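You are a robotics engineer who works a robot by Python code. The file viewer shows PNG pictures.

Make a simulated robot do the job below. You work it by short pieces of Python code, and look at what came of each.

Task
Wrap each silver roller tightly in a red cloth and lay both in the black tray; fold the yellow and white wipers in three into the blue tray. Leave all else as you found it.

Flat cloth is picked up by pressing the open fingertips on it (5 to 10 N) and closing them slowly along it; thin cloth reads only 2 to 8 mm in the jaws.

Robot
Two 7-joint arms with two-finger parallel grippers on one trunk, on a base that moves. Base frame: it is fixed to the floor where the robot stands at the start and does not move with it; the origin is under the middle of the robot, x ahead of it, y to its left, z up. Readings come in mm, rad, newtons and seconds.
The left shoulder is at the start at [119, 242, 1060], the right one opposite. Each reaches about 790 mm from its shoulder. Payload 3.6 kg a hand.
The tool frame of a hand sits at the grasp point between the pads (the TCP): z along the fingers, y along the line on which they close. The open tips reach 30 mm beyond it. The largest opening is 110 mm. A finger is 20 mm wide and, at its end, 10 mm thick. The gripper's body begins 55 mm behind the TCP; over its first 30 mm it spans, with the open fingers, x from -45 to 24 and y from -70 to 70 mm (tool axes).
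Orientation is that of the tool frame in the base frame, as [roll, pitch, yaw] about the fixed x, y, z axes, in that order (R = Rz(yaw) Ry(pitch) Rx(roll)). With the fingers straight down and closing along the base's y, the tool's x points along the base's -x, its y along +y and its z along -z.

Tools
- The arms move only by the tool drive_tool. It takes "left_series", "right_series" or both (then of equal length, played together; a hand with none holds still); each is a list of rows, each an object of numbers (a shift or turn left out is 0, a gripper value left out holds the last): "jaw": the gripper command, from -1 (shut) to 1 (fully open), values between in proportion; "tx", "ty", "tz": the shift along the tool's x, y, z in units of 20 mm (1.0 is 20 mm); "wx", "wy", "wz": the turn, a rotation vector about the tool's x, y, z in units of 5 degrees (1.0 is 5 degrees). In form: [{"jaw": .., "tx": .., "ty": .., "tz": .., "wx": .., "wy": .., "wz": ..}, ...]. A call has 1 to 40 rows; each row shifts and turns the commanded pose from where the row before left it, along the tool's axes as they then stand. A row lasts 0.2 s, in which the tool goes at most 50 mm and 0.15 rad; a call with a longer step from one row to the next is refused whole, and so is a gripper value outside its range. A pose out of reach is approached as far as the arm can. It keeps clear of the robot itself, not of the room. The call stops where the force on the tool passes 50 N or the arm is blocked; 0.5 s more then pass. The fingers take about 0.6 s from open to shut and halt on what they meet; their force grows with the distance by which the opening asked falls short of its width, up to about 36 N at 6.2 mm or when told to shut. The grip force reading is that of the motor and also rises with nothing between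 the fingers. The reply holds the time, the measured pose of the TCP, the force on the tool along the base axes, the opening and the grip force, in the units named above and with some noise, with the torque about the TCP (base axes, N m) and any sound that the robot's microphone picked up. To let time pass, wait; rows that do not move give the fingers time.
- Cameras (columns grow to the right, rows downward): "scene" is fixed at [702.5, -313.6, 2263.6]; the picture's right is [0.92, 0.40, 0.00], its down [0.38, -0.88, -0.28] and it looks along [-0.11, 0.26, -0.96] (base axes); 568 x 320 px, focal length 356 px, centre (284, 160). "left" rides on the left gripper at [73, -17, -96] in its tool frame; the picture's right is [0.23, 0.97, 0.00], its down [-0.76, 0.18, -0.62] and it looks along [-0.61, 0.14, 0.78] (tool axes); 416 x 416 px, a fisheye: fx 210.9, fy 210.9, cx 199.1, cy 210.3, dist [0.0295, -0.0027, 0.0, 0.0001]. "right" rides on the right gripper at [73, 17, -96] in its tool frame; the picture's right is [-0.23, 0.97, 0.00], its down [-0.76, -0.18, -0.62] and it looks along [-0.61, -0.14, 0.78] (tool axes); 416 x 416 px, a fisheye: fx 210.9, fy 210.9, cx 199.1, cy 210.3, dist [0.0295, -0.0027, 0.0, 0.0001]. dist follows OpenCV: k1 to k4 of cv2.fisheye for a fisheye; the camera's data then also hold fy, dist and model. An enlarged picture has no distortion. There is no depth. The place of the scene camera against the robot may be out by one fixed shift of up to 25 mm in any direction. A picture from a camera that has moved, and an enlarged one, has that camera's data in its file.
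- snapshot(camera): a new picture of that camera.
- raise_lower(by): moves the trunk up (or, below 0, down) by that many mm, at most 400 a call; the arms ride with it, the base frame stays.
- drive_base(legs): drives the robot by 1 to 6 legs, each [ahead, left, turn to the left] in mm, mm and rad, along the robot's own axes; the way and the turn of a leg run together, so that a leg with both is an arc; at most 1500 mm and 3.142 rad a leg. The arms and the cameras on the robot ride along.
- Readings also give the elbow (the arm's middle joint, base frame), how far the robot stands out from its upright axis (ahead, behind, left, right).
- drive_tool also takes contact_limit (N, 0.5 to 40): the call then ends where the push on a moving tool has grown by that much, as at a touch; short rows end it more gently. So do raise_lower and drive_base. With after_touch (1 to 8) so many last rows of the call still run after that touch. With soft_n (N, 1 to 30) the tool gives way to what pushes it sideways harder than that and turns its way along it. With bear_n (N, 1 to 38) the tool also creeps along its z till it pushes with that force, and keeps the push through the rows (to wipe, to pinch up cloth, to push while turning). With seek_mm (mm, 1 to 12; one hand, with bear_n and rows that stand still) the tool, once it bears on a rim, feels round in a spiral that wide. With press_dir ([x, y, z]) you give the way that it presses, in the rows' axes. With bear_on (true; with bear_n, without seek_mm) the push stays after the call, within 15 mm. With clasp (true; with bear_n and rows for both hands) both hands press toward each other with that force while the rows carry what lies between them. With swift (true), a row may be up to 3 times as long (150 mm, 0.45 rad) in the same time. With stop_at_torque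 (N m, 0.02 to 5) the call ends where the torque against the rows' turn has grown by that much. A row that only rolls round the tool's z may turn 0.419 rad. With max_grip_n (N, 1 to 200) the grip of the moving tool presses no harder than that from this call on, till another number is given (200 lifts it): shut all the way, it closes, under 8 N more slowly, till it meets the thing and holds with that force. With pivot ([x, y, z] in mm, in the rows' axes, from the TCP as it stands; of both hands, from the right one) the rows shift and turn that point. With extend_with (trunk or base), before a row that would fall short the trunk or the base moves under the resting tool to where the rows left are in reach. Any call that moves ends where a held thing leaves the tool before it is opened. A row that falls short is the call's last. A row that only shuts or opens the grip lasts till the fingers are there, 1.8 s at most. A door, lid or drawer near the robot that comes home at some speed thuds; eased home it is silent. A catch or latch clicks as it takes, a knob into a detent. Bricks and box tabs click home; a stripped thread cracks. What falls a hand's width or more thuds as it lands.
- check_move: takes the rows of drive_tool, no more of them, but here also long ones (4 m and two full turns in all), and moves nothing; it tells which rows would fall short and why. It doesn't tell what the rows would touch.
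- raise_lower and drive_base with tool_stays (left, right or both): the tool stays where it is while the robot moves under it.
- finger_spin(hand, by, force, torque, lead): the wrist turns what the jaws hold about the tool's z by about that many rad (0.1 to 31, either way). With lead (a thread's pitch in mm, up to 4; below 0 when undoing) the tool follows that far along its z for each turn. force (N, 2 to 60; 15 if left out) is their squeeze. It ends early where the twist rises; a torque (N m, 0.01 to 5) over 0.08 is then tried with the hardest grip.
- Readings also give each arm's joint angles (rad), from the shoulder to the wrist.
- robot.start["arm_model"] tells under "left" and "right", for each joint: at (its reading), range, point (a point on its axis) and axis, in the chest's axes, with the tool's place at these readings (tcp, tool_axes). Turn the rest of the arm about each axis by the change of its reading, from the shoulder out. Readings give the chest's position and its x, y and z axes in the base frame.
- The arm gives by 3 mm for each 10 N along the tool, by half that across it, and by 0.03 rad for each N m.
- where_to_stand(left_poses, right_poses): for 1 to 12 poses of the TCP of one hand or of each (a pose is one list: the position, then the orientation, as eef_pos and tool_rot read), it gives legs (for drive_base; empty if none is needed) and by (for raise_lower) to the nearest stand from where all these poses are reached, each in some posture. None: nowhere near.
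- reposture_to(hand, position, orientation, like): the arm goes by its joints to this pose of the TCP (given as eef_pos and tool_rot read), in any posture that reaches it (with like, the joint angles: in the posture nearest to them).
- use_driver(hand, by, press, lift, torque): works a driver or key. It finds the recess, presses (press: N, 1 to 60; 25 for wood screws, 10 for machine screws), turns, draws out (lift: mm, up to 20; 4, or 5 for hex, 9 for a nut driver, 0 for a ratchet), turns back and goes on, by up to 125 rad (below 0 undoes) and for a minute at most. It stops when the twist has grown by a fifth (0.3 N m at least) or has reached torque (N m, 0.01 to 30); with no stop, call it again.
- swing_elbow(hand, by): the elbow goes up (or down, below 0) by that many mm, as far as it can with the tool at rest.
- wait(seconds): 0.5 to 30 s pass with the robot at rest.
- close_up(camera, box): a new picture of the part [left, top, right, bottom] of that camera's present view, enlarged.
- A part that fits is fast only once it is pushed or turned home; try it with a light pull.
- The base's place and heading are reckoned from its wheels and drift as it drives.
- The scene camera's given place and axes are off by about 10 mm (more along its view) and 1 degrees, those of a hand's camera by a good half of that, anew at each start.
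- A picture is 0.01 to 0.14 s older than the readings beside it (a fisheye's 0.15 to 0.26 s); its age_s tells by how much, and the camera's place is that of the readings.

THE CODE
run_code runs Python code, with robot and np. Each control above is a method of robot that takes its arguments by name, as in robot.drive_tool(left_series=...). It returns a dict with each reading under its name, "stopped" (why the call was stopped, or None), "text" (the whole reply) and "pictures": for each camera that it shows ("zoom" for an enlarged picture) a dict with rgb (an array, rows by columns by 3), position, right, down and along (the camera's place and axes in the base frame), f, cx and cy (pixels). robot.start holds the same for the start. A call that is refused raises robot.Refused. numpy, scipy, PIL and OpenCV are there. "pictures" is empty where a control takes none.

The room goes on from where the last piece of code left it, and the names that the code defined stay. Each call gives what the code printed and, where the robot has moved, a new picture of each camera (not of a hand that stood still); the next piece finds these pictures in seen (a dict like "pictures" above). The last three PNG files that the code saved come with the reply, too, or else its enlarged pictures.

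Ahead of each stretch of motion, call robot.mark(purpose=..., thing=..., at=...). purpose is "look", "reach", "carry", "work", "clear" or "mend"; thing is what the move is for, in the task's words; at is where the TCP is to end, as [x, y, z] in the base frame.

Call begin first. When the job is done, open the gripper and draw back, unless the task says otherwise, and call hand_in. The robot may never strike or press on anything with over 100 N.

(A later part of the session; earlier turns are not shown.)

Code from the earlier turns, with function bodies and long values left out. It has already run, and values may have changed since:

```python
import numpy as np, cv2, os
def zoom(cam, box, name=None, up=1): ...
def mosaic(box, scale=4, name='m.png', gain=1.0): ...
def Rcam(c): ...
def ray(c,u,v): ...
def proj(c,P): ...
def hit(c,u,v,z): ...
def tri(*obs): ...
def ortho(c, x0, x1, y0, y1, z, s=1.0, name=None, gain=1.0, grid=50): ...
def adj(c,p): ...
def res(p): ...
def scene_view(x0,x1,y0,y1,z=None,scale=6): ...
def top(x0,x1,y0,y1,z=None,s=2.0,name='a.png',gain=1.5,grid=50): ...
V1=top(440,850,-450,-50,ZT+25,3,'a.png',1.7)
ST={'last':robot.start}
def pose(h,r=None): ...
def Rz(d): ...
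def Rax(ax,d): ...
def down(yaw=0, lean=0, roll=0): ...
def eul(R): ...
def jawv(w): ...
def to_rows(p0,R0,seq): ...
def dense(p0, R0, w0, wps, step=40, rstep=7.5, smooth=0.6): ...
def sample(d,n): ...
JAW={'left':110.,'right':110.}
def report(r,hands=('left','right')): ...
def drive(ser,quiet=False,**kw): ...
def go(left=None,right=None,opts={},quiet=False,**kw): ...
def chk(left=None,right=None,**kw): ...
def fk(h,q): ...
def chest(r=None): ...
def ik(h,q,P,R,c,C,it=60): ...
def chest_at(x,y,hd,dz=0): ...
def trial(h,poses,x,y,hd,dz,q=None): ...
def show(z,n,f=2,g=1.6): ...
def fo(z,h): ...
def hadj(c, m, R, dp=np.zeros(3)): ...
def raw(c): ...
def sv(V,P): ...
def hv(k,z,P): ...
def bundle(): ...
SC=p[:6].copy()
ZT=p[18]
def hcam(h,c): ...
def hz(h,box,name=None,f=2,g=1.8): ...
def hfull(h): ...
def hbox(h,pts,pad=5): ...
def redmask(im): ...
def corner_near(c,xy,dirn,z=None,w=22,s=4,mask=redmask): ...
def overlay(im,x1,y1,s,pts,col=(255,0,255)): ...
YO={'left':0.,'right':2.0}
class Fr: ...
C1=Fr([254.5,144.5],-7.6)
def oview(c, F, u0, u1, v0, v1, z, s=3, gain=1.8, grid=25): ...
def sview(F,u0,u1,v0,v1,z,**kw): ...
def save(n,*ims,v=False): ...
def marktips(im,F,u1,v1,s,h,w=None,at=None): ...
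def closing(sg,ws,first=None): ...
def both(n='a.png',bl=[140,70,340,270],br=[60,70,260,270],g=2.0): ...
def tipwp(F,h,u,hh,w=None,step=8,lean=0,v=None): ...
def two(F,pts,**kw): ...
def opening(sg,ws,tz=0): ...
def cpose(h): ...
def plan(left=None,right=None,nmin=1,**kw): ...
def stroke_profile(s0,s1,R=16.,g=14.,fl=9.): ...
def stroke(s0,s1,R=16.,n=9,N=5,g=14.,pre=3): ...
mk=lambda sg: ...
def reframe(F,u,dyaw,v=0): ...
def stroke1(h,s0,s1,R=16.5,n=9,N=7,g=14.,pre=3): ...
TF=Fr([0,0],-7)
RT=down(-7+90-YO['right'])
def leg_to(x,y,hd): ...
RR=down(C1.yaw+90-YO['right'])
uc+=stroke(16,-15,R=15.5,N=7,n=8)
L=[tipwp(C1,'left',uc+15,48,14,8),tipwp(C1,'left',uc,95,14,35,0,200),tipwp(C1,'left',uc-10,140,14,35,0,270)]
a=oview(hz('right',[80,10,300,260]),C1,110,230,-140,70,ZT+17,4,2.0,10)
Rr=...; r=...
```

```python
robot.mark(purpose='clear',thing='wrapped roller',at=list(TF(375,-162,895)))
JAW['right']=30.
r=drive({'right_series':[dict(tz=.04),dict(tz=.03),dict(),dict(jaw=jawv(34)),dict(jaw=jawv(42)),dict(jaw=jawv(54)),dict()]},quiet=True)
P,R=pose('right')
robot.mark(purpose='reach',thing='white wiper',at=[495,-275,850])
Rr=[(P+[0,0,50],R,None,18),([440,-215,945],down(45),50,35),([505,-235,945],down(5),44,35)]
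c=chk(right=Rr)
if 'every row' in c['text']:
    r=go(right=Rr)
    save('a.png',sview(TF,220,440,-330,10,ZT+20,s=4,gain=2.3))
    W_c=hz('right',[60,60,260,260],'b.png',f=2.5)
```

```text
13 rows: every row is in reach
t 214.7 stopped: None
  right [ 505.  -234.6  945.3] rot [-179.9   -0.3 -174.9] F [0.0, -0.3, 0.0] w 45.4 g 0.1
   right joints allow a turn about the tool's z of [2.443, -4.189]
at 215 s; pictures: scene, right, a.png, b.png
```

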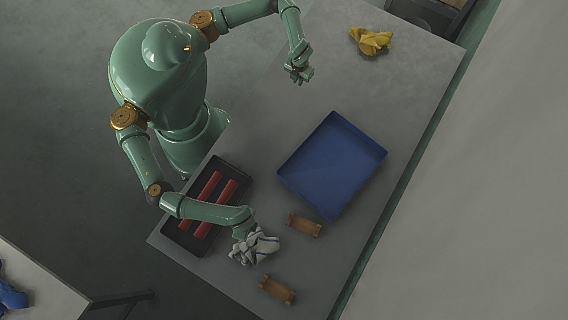

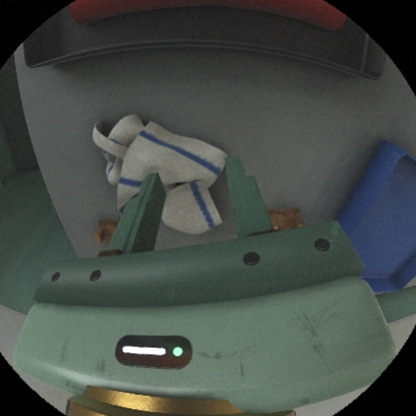

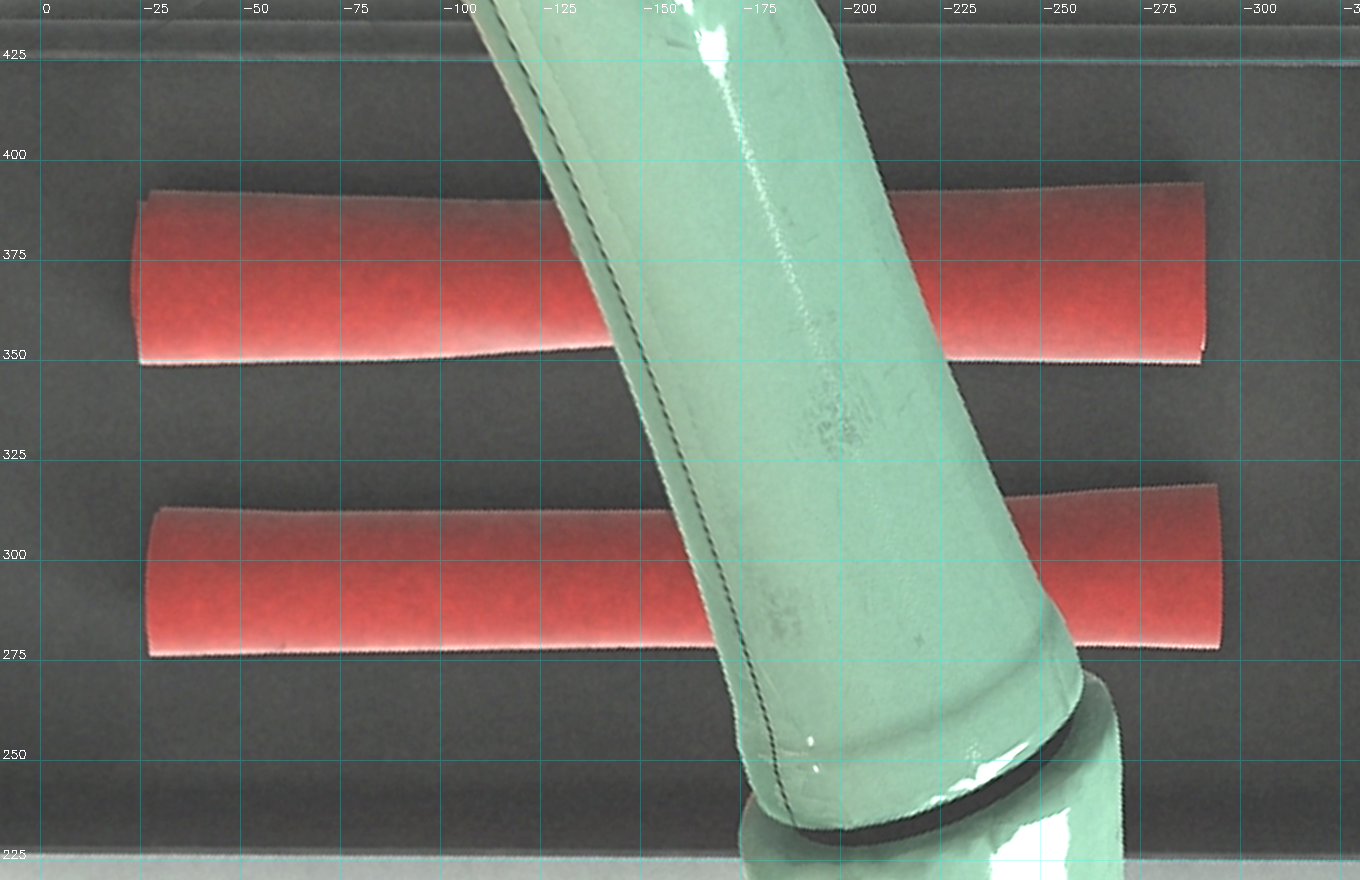

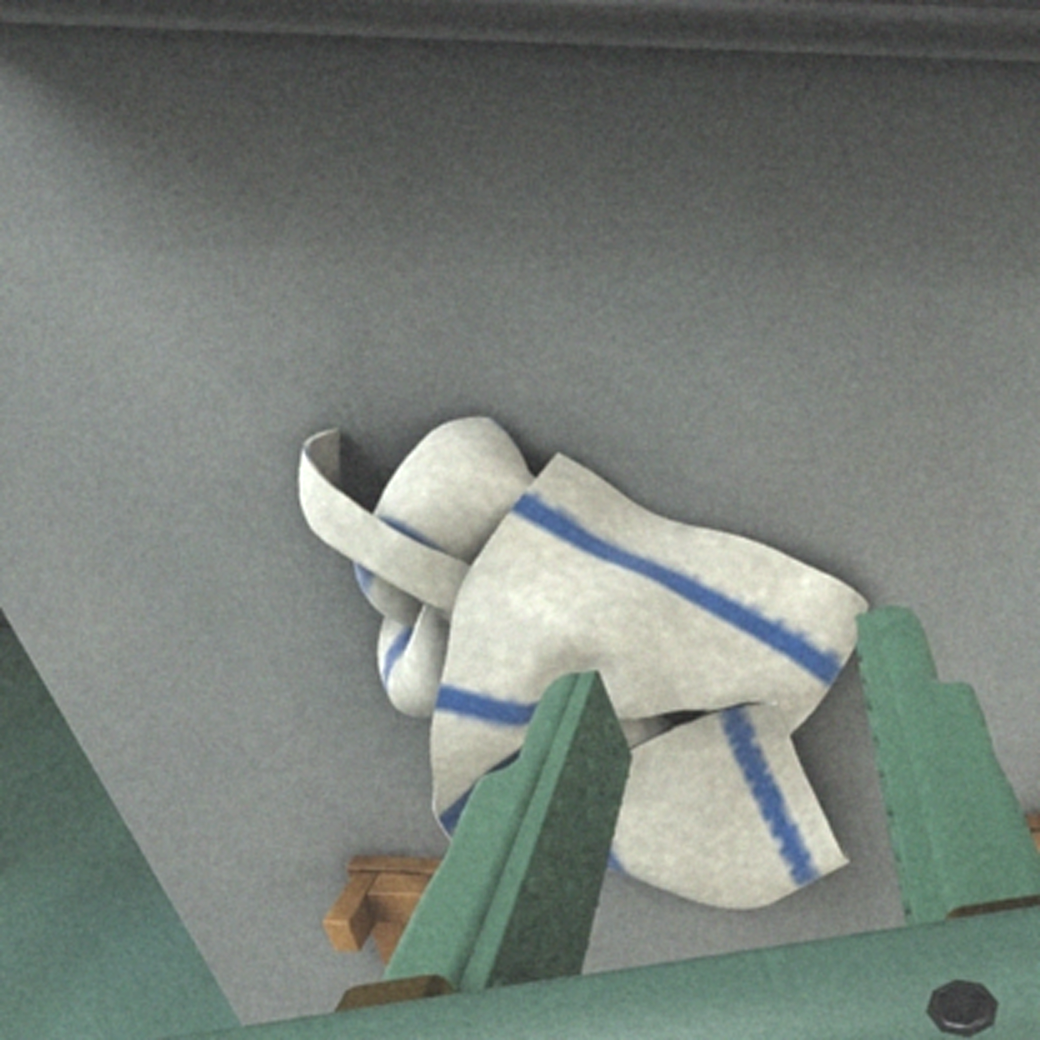

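```python
def totrue(c,P,dyaw,dp):
    c=dict(c); Rm=Rz(dyaw); c['position']=Rm@(np.array(c['position'])-P)+P+np.array(dp,float)
    for k in ('right','down','along'): c[k]=Rm@np.array(c[k])
    return c
DP={'left':np.array([0,0,-1.]),'right':np.array([-4,4,-4.])}
Wc=totrue(W_c,pose('right')[0],2,DP['right']); V1c=adj(raw(V1),SC)
V1o=adj(raw(V1),np.array([-2.51,4.01,9.97,0.87,0.27,0.96]))
def s1(x,y): return (V1c,*proj(V1o,[x,y,821.]))
for n,a,b in [('B',(489.5,-276),(560,453)),('B stripe',(492.5,-283),(522,503)),('stripe2',(529.5,-309),(438,698)),('A',(553.5,-218.5),(775,703)),('A stripe',(556.5,-233),(735,708)),('fold',(540,-191),(867,604)),('fold2',(628,-199),(848,861)),('post',(640,-391),(345,935))]:
    P,e=tri(s1(*a),(Wc,b[0]/2.5,b[1]/2.5)); print(n,P.round(1),e)
def pv(c,name=None,g=1.6,f=1): return show(c,name,f,g)
z=hz('right',[120,100,230,210],'a.png',f=2.5,g=1.6); W_d=totrue(z,pose('right')[0],2,DP['right'])
ortho(V1c,450,680,-380,-170,820,5,'b.png',1.6,10)
```

```text
B [ 482.7 -280.2  803.2] [2.0, 2.0]
B stripe [ 488.8 -287.5  825.1] [1.8, 1.8]
stripe2 [ 528.1 -313.7  854.7] [2.4, 2.4]
A [ 550.4 -225.8  831.5] [2.3, 2.3]
A stripe [ 552.9 -239.   828. ] [1.5, 1.5]
fold [ 534.5 -196.1  802.1] [1.9, 1.9]
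fold2 [ 623.1 -206.2  821.8] [2.2, 2.2]
post [ 633.  -394.3  835. ] [2.7, 2.7]
at 215 s; pictures: a.png, b.png
```

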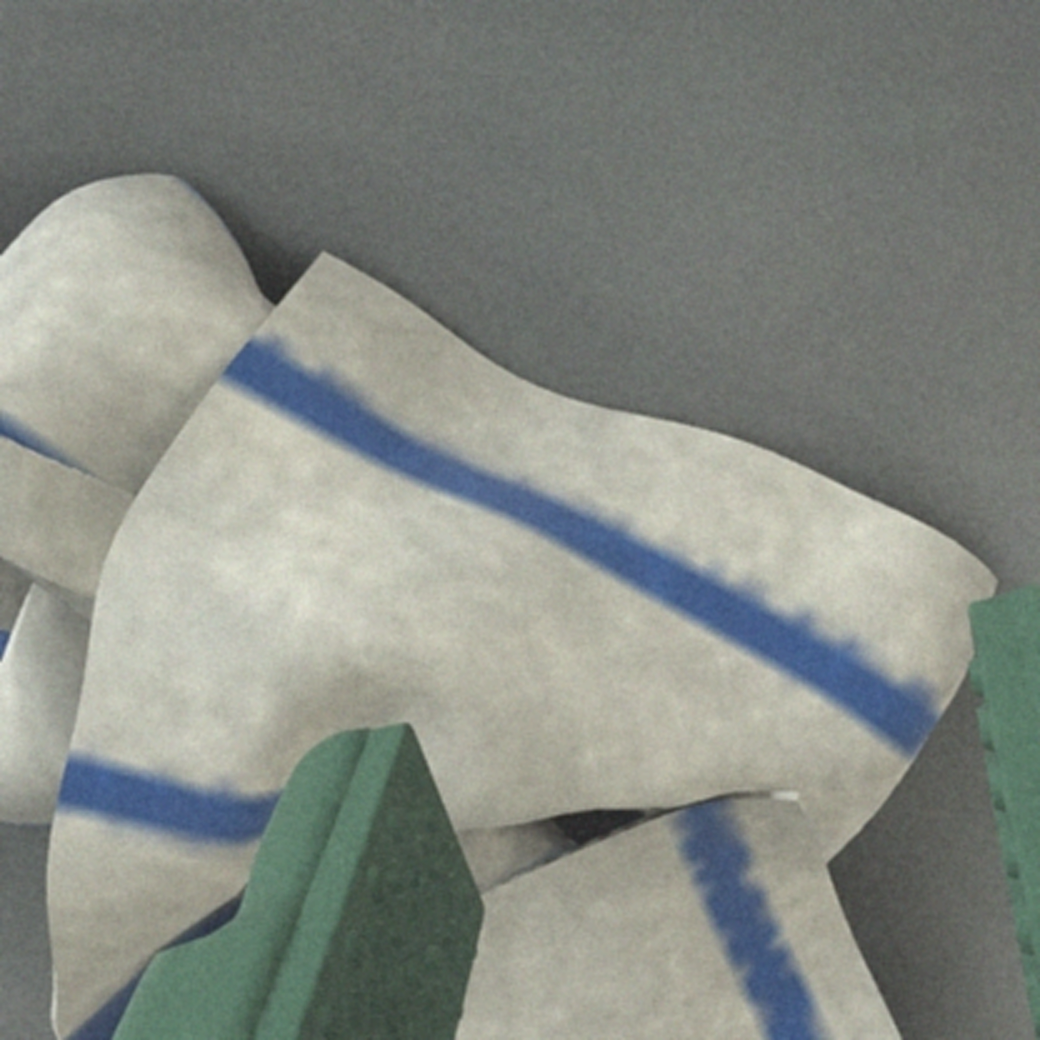

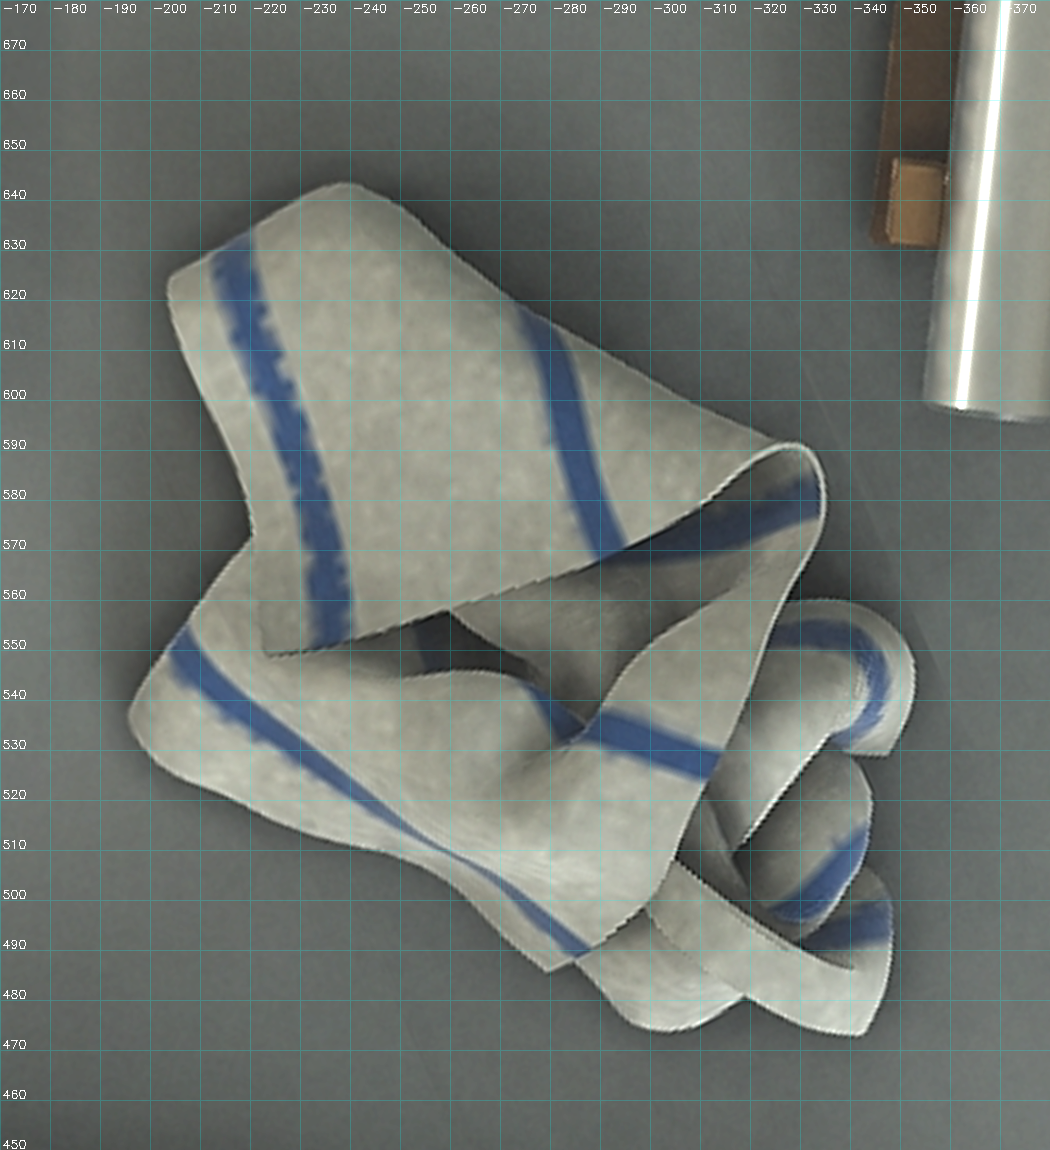

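```python
lg=leg_to(-50,45,-5); print(lg)
r=report(robot.drive_base(legs=[lg])); print(r['robot x, y, heading'])
RW=down(-23,0,28)
rim=np.array([548,-321,850.])-DP['right']
pre=rim-RW[:,2]*(30+28)
Rr=[(pre,RW,32,25)]
c=chk(right=Rr+[(rim-RW[:,2]*10,RW,32)])
if 'every row' in c['text']:
    r=go(right=Rr)
    z=hz('right',[100,70,300,270],'a.png',f=2.5,g=1.6); W_e=totrue(z,pose('right')[0],2,DP['right'])
```

```text
[81.01611215429702, -128.3139112420572, 0.035733537400283524]
t 216.9 stopped: None
  left [504.6 274.2 968.5] rot [-179.1   -0.1   84.4] F [0.3, 0.0, 0.0] w 13.4 g 0.0
  right [ 586.3 -348.3  944.2] rot [-179.9   -0.2 -172.7] F [-0.1, -0.3, -0.4] w 45.4 g 0.0
[-52.9, 46.4, -0.087]
7 rows: every row is in reach
t 218.7 stopped: None
  right [ 541.2 -349.8  905.8] rot [152.    0.2 157. ] F [0.4, 0.0, 0.3] w 32.3 g 0.1
   right joints allow a turn about the tool's z of [2.094, -4.712]
at 219 s; pictures: scene, right, left, a.png
```

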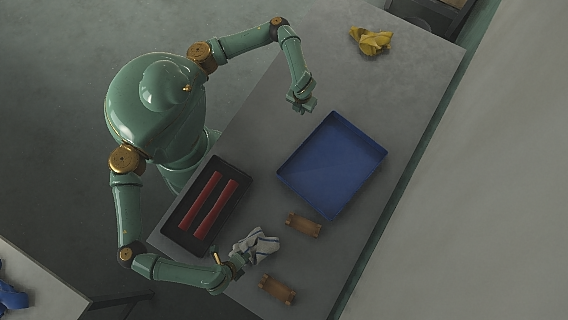

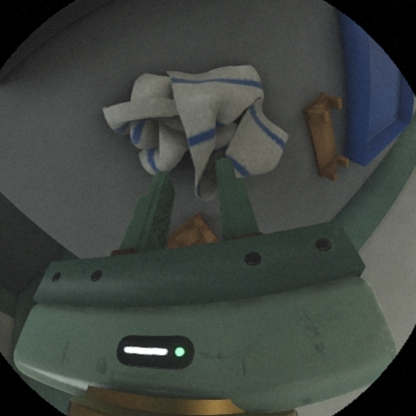

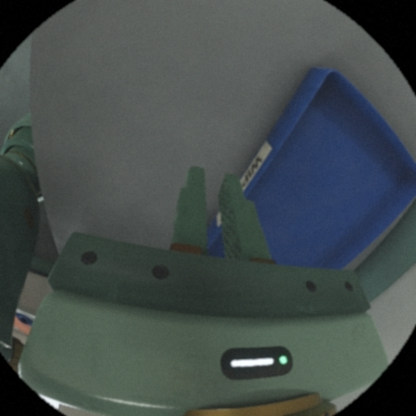

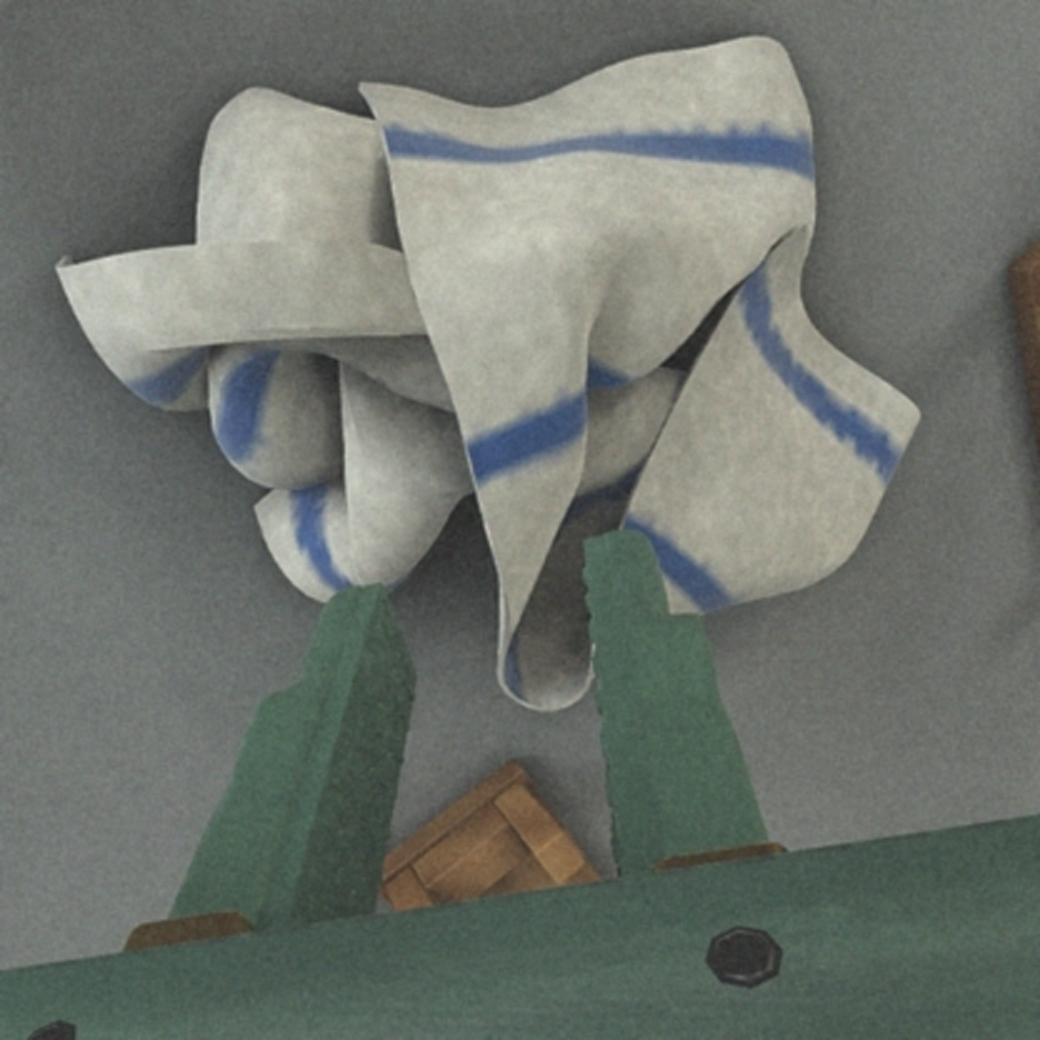

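```python
P2,e=tri(s1(529.5,-309),(Wc,438/2.5,698/2.5),(W_e,472/2.5,467/2.5)); print(P2,e)
P3,e=tri(s1(585,-330),(W_e,503/2.5,670/2.5)); print(P3,e)
rim=0.62*P2+0.38*P3+[0,0,1]-DP['right']; print(rim)
P,R=pose('right'); print('in tool frame',R.T@(rim-P))
r=go(right=[(rim-RW[:,2]*30,RW,32,14),(rim-RW[:,2]*9,RW,32,10)],quiet=True)
hz('right',[100,70,300,270],'a.png',f=2,g=1.6)
r=drive({'right_series':[dict(jaw=jawv(20)),dict(jaw=-1),dict()]})
hz('right',[100,70,300,270],'b.png',f=2,g=1.6)
```

```text
[ 529.33 -315.15  853.72] [3.3, 2.3, 2.8]
[ 581.52 -334.03  835.38] [1.5, 1.5]
[ 553.16 -326.33  851.75]
in tool frame [-1.62 -2.17 60.06]
t 222.4 stopped: None
  right [ 552.1 -330.5  859.3] rot [152.   -0.2 157.1] F [0.1, 0.0, 0.2] w 2.3 g 36.2
   left_mean force [0.06, 0.01, 0.13]
   right_mean force [0.22, 0.04, 0.36]
   right joints allow a turn about the tool's z of [2.269, -4.363]
at 222 s; pictures: scene, right, a.png, b.png
```

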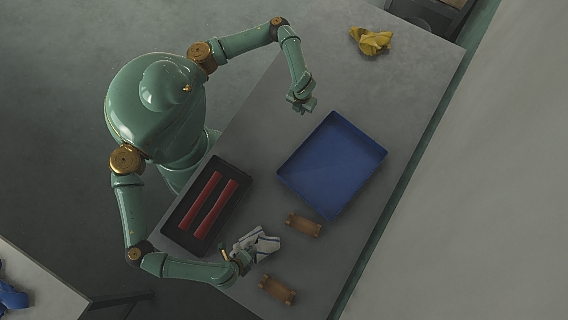

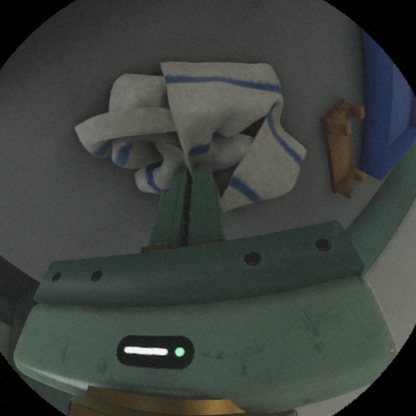

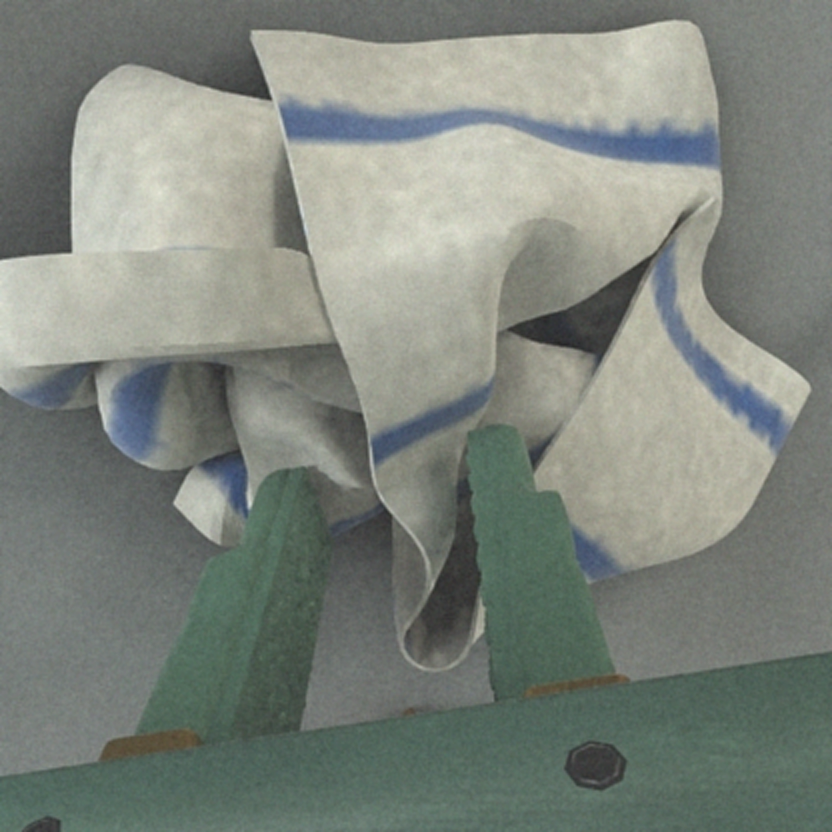

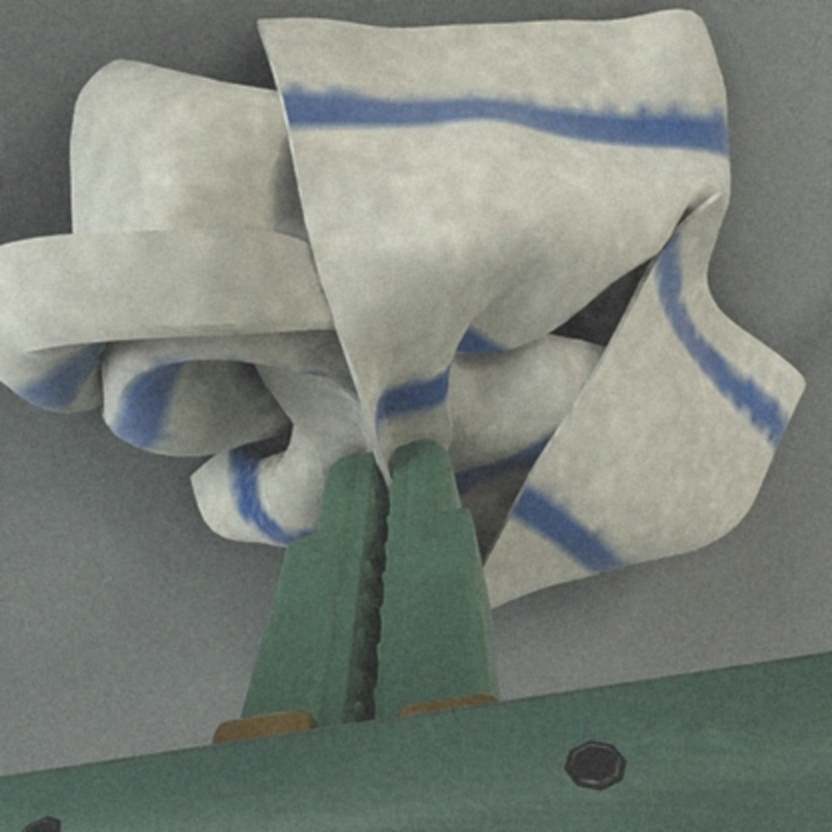

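```python
def side(h,pitch=0,yaw=-7):
    # jaws close along the heading, camera on the outer side; pitch>0: tips point ahead
    return Rax(Rz(yaw)[:,1],-pitch)@down(yaw+(90 if h=='right' else -90)-YO[h])
robot.mark(purpose='carry',thing='white wiper',at=[760,560,860])
P,R=pose('right')
Rr=[(P+[0,0,40],R,None,20),([545,-300,1020],down(10,15,20),None,40),([530,-260,1150],Rax([0,1,0],-30)@down(50),None,40),([520,-220,1240],side('right',50),None,40)]
c=chk(right=Rr)
if 'every row' in c['text']:
    r=go(right=Rr); print(r['right_joint angles'],r['right_elbow'])
    show(adj(mosaic([200,150,330,290],6,None),SC),'a.png',1,1.6)
    hz('right',[40,30,330,270],'b.png',g=1.6)
```

```text
19 rows: every row is in reach
t 226.7 stopped: None
  right [ 520.  -219.6 1239.2] rot [-129.9    1.3  -98.2] F [0.0, 0.2, -0.6] w 2.5 g 36.8
   right joints allow a turn about the tool's z of [2.967, -3.491]
[2.29, 0.675, -1.143, 1.677, 2.009, -2.203, 0.159] [259.8, -399.0, 1184.1]
at 228 s; pictures: scene, right, a.png, b.png
```

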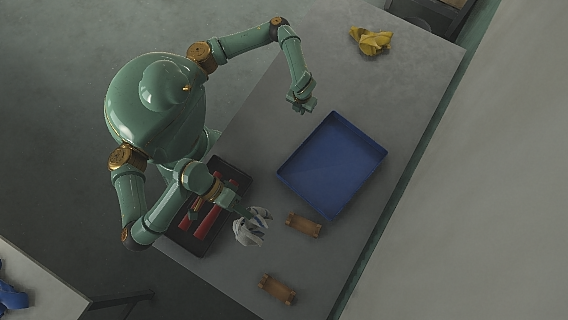

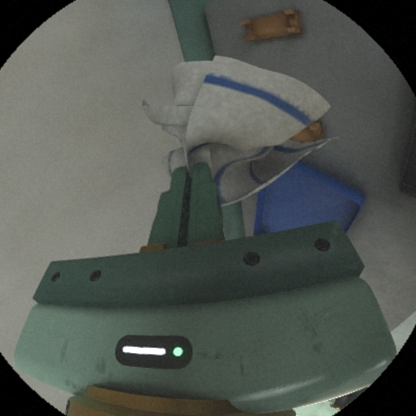

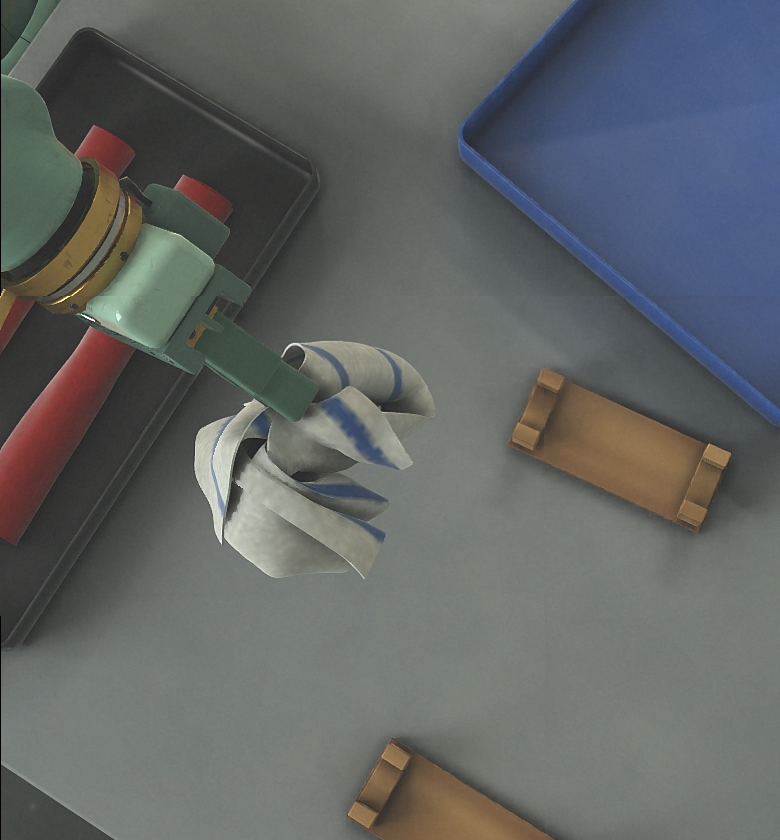

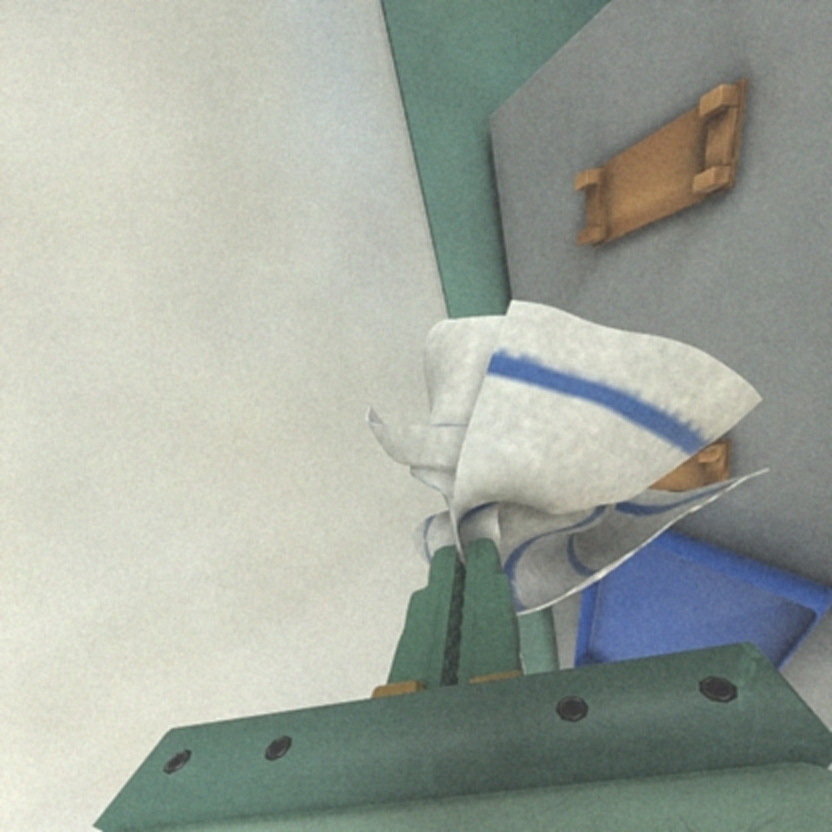

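```python
BF=Fr([700,180],-17)
a=sview(BF,-220,220,-260,260,ZT+55,s=2.5,gain=1.7); Vb=ST['sv']
b=oview(hz('left',[200,40,416,270]),BF,-220,220,-260,260,ZT+55,2.5,1.7)
save('a.png',a); save('b.png',b)
```

```text
at 228 s; pictures: a.png, b.png
```

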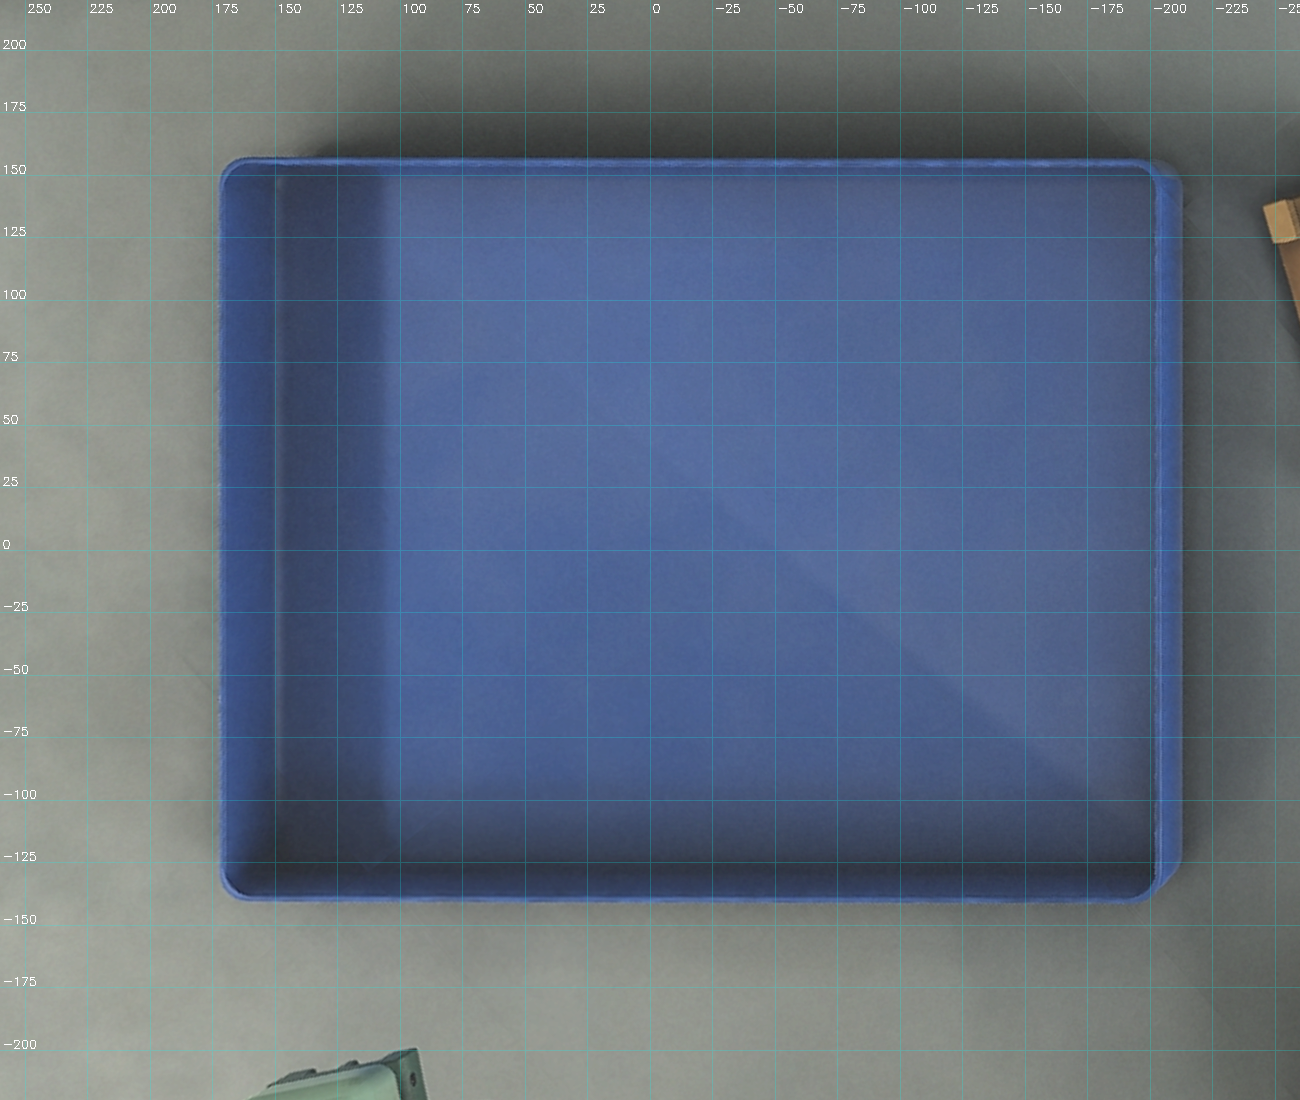

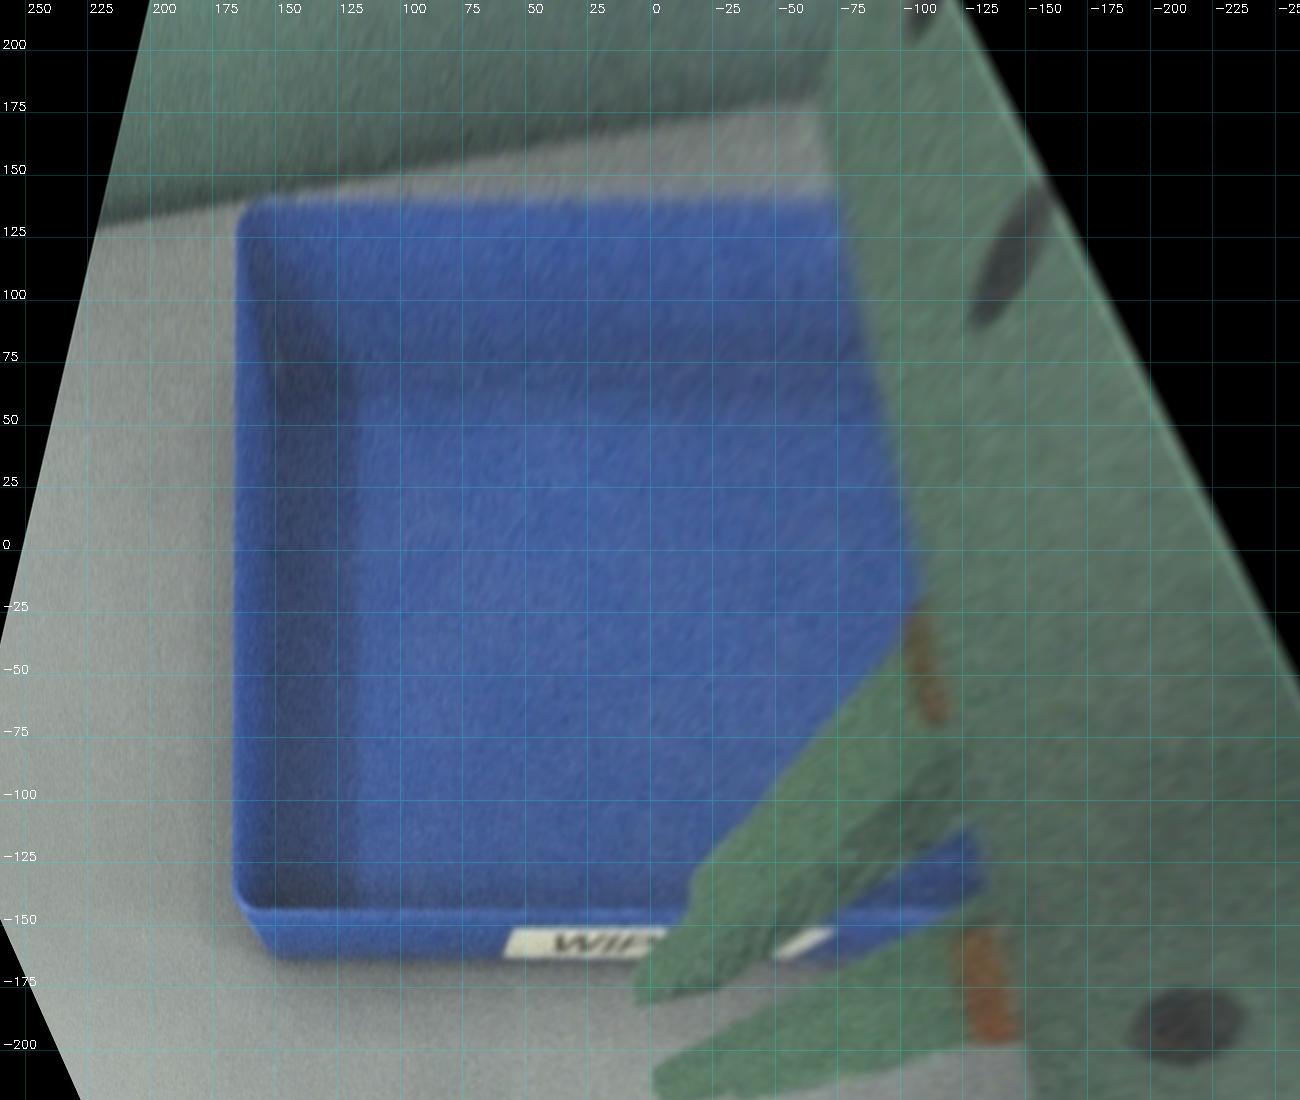

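```python
BF=Fr([702.8,161.9],-17)
b=BF(-695,0,0); lg=leg_to(b[0],b[1],-17); print(b,TF.inv(b),lg)
r=report(robot.drive_base(legs=[lg])); print(r['robot x, y, heading'])
x,y,hd=r['robot x, y, heading']; RF=Fr([x,y],np.degrees(hd))
def ori(z,y):
    # tool frame from finger direction z and closing direction y (base frame)
    z=np.array(z,float); z/=np.linalg.norm(z); y=np.array(y,float); y-=z*(y@z); y/=np.linalg.norm(y)
    return np.c_[np.cross(y,z),y,z]
def rv(u,v,w): return np.r_[u*RF.a+v*RF.l,w]
print(RF.inv(pose('left')[0]),RF.inv(pose('right')[0]))
RLs=ori(rv(0.35,-0.85,-0.4),rv(1,0.3,0))
L=[(RF(480,230,1080),ori(rv(0.2,-0.5,-0.8),rv(1,0.2,0)),30),(RF(440,150,1160),RLs,40)]
Rr=[(RF(490,-60,1230),side('right',50,RF.yaw),None)]
c=chk(left=L,right=Rr)
```

```text
[ 38.17 365.1    0.  ] [ -6.61 367.03   0.  ] [28.66192384002219, 330.9199640932584, -0.20970597283903605]
t 230.3 stopped: None
  left [632.4 481.6 968.4] rot [-179.1    0.    72.4] F [0.2, 0.0, 0.2] w 13.4 g 0.0
  right [ 544.1   -4.3 1240. ] rot [-129.9    1.4 -110.3] F [-0.2, 0.3, -0.3] w 2.5 g 35.7
[39.9, 373.4, -0.298]
[534.62 277.39 968.4 ] [ 592.87 -213.02 1240.  ]
10 rows: every row is in reach
at 230 s; pictures: scene, right, left
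```

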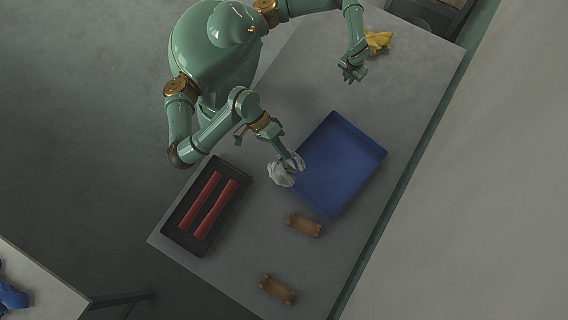

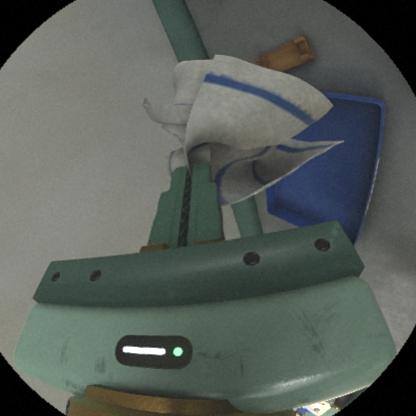

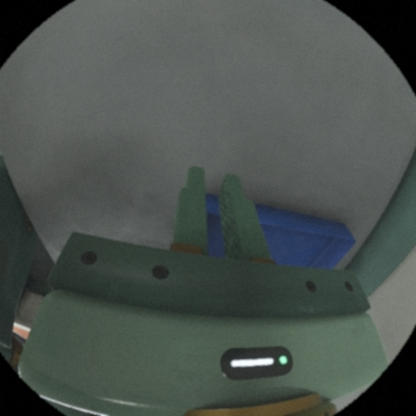

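```python
robot.mark(purpose='reach',thing='white wiper',at=list(RF(480,-20,1110)))
L=[(RF(480,230,1060),ori(rv(0.2,-0.5,-0.8),rv(1,0.2,0)),30),(RF(430,130,1120),ori(rv(0.35,-0.9,-0.2),rv(1,0.3,0)),40)]
c=chk(left=L,right=Rr)
if 'every row' in c['text']:
    r=go(left=L,right=Rr); robot.wait(seconds=1.0)
def scene_at(P,half=110,name=None,g=1.6,scale=6):
    S=adj(robot.start['pictures']['scene'],SC); uv=proj(S,np.array(P,float)); d=np.linalg.norm(np.array(P)-S['position']); k=half*356/d
    l,t=np.maximum(np.floor(uv-k),0); r_,b=np.minimum(np.ceil(uv+k),[568,320])
    c=adj(mosaic([l,t,r_,b],scale,None),SC)
    if name: show(c,name,2 if c['rgb'].shape[0]<560 else 1,g)
    return c
def hand_at(h,P,half=100,name=None,g=1.6,f=2.2):
    c=hfull(h); uv=proj(c,np.array(P,float)); k=min(half*211/np.linalg.norm(np.array(P)-c['position']),140)
    box=[max(uv[0]-k,0),max(uv[1]-k,0),min(uv[0]+k,416),min(uv[1]+k,416)]
    return hz(h,box,name,f,g)
P,R=pose('right'); cen=P+R[:,2]*50+[0,0,-40]
S1=scene_at(cen,130,'a.png'); L1=hand_at('left',cen,130,'b.png'); R1=hz('right',[130,40,360,230],'c.png',2.2,1.6)
```

```text
11 rows: every row is in reach
t 233.3 stopped: None
  left [ 488.8  371.6 1120.1] rot [174.8  78.   88.9] F [-0.2, -1.3, 0.8] w 39.5 g 0.0
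  right [ 490.   172.4 1229.4] rot [-130.2    1.6 -108.4] F [0.1, 0.2, -0.5] w 2.5 g 36.1
   left joints allow a turn about the tool's z of [3.491, -3.665]
   right joints allow a turn about the tool's z of [2.618, -4.014]
at 236 s; pictures: scene, right, left, a.png, b.png, c.png
```

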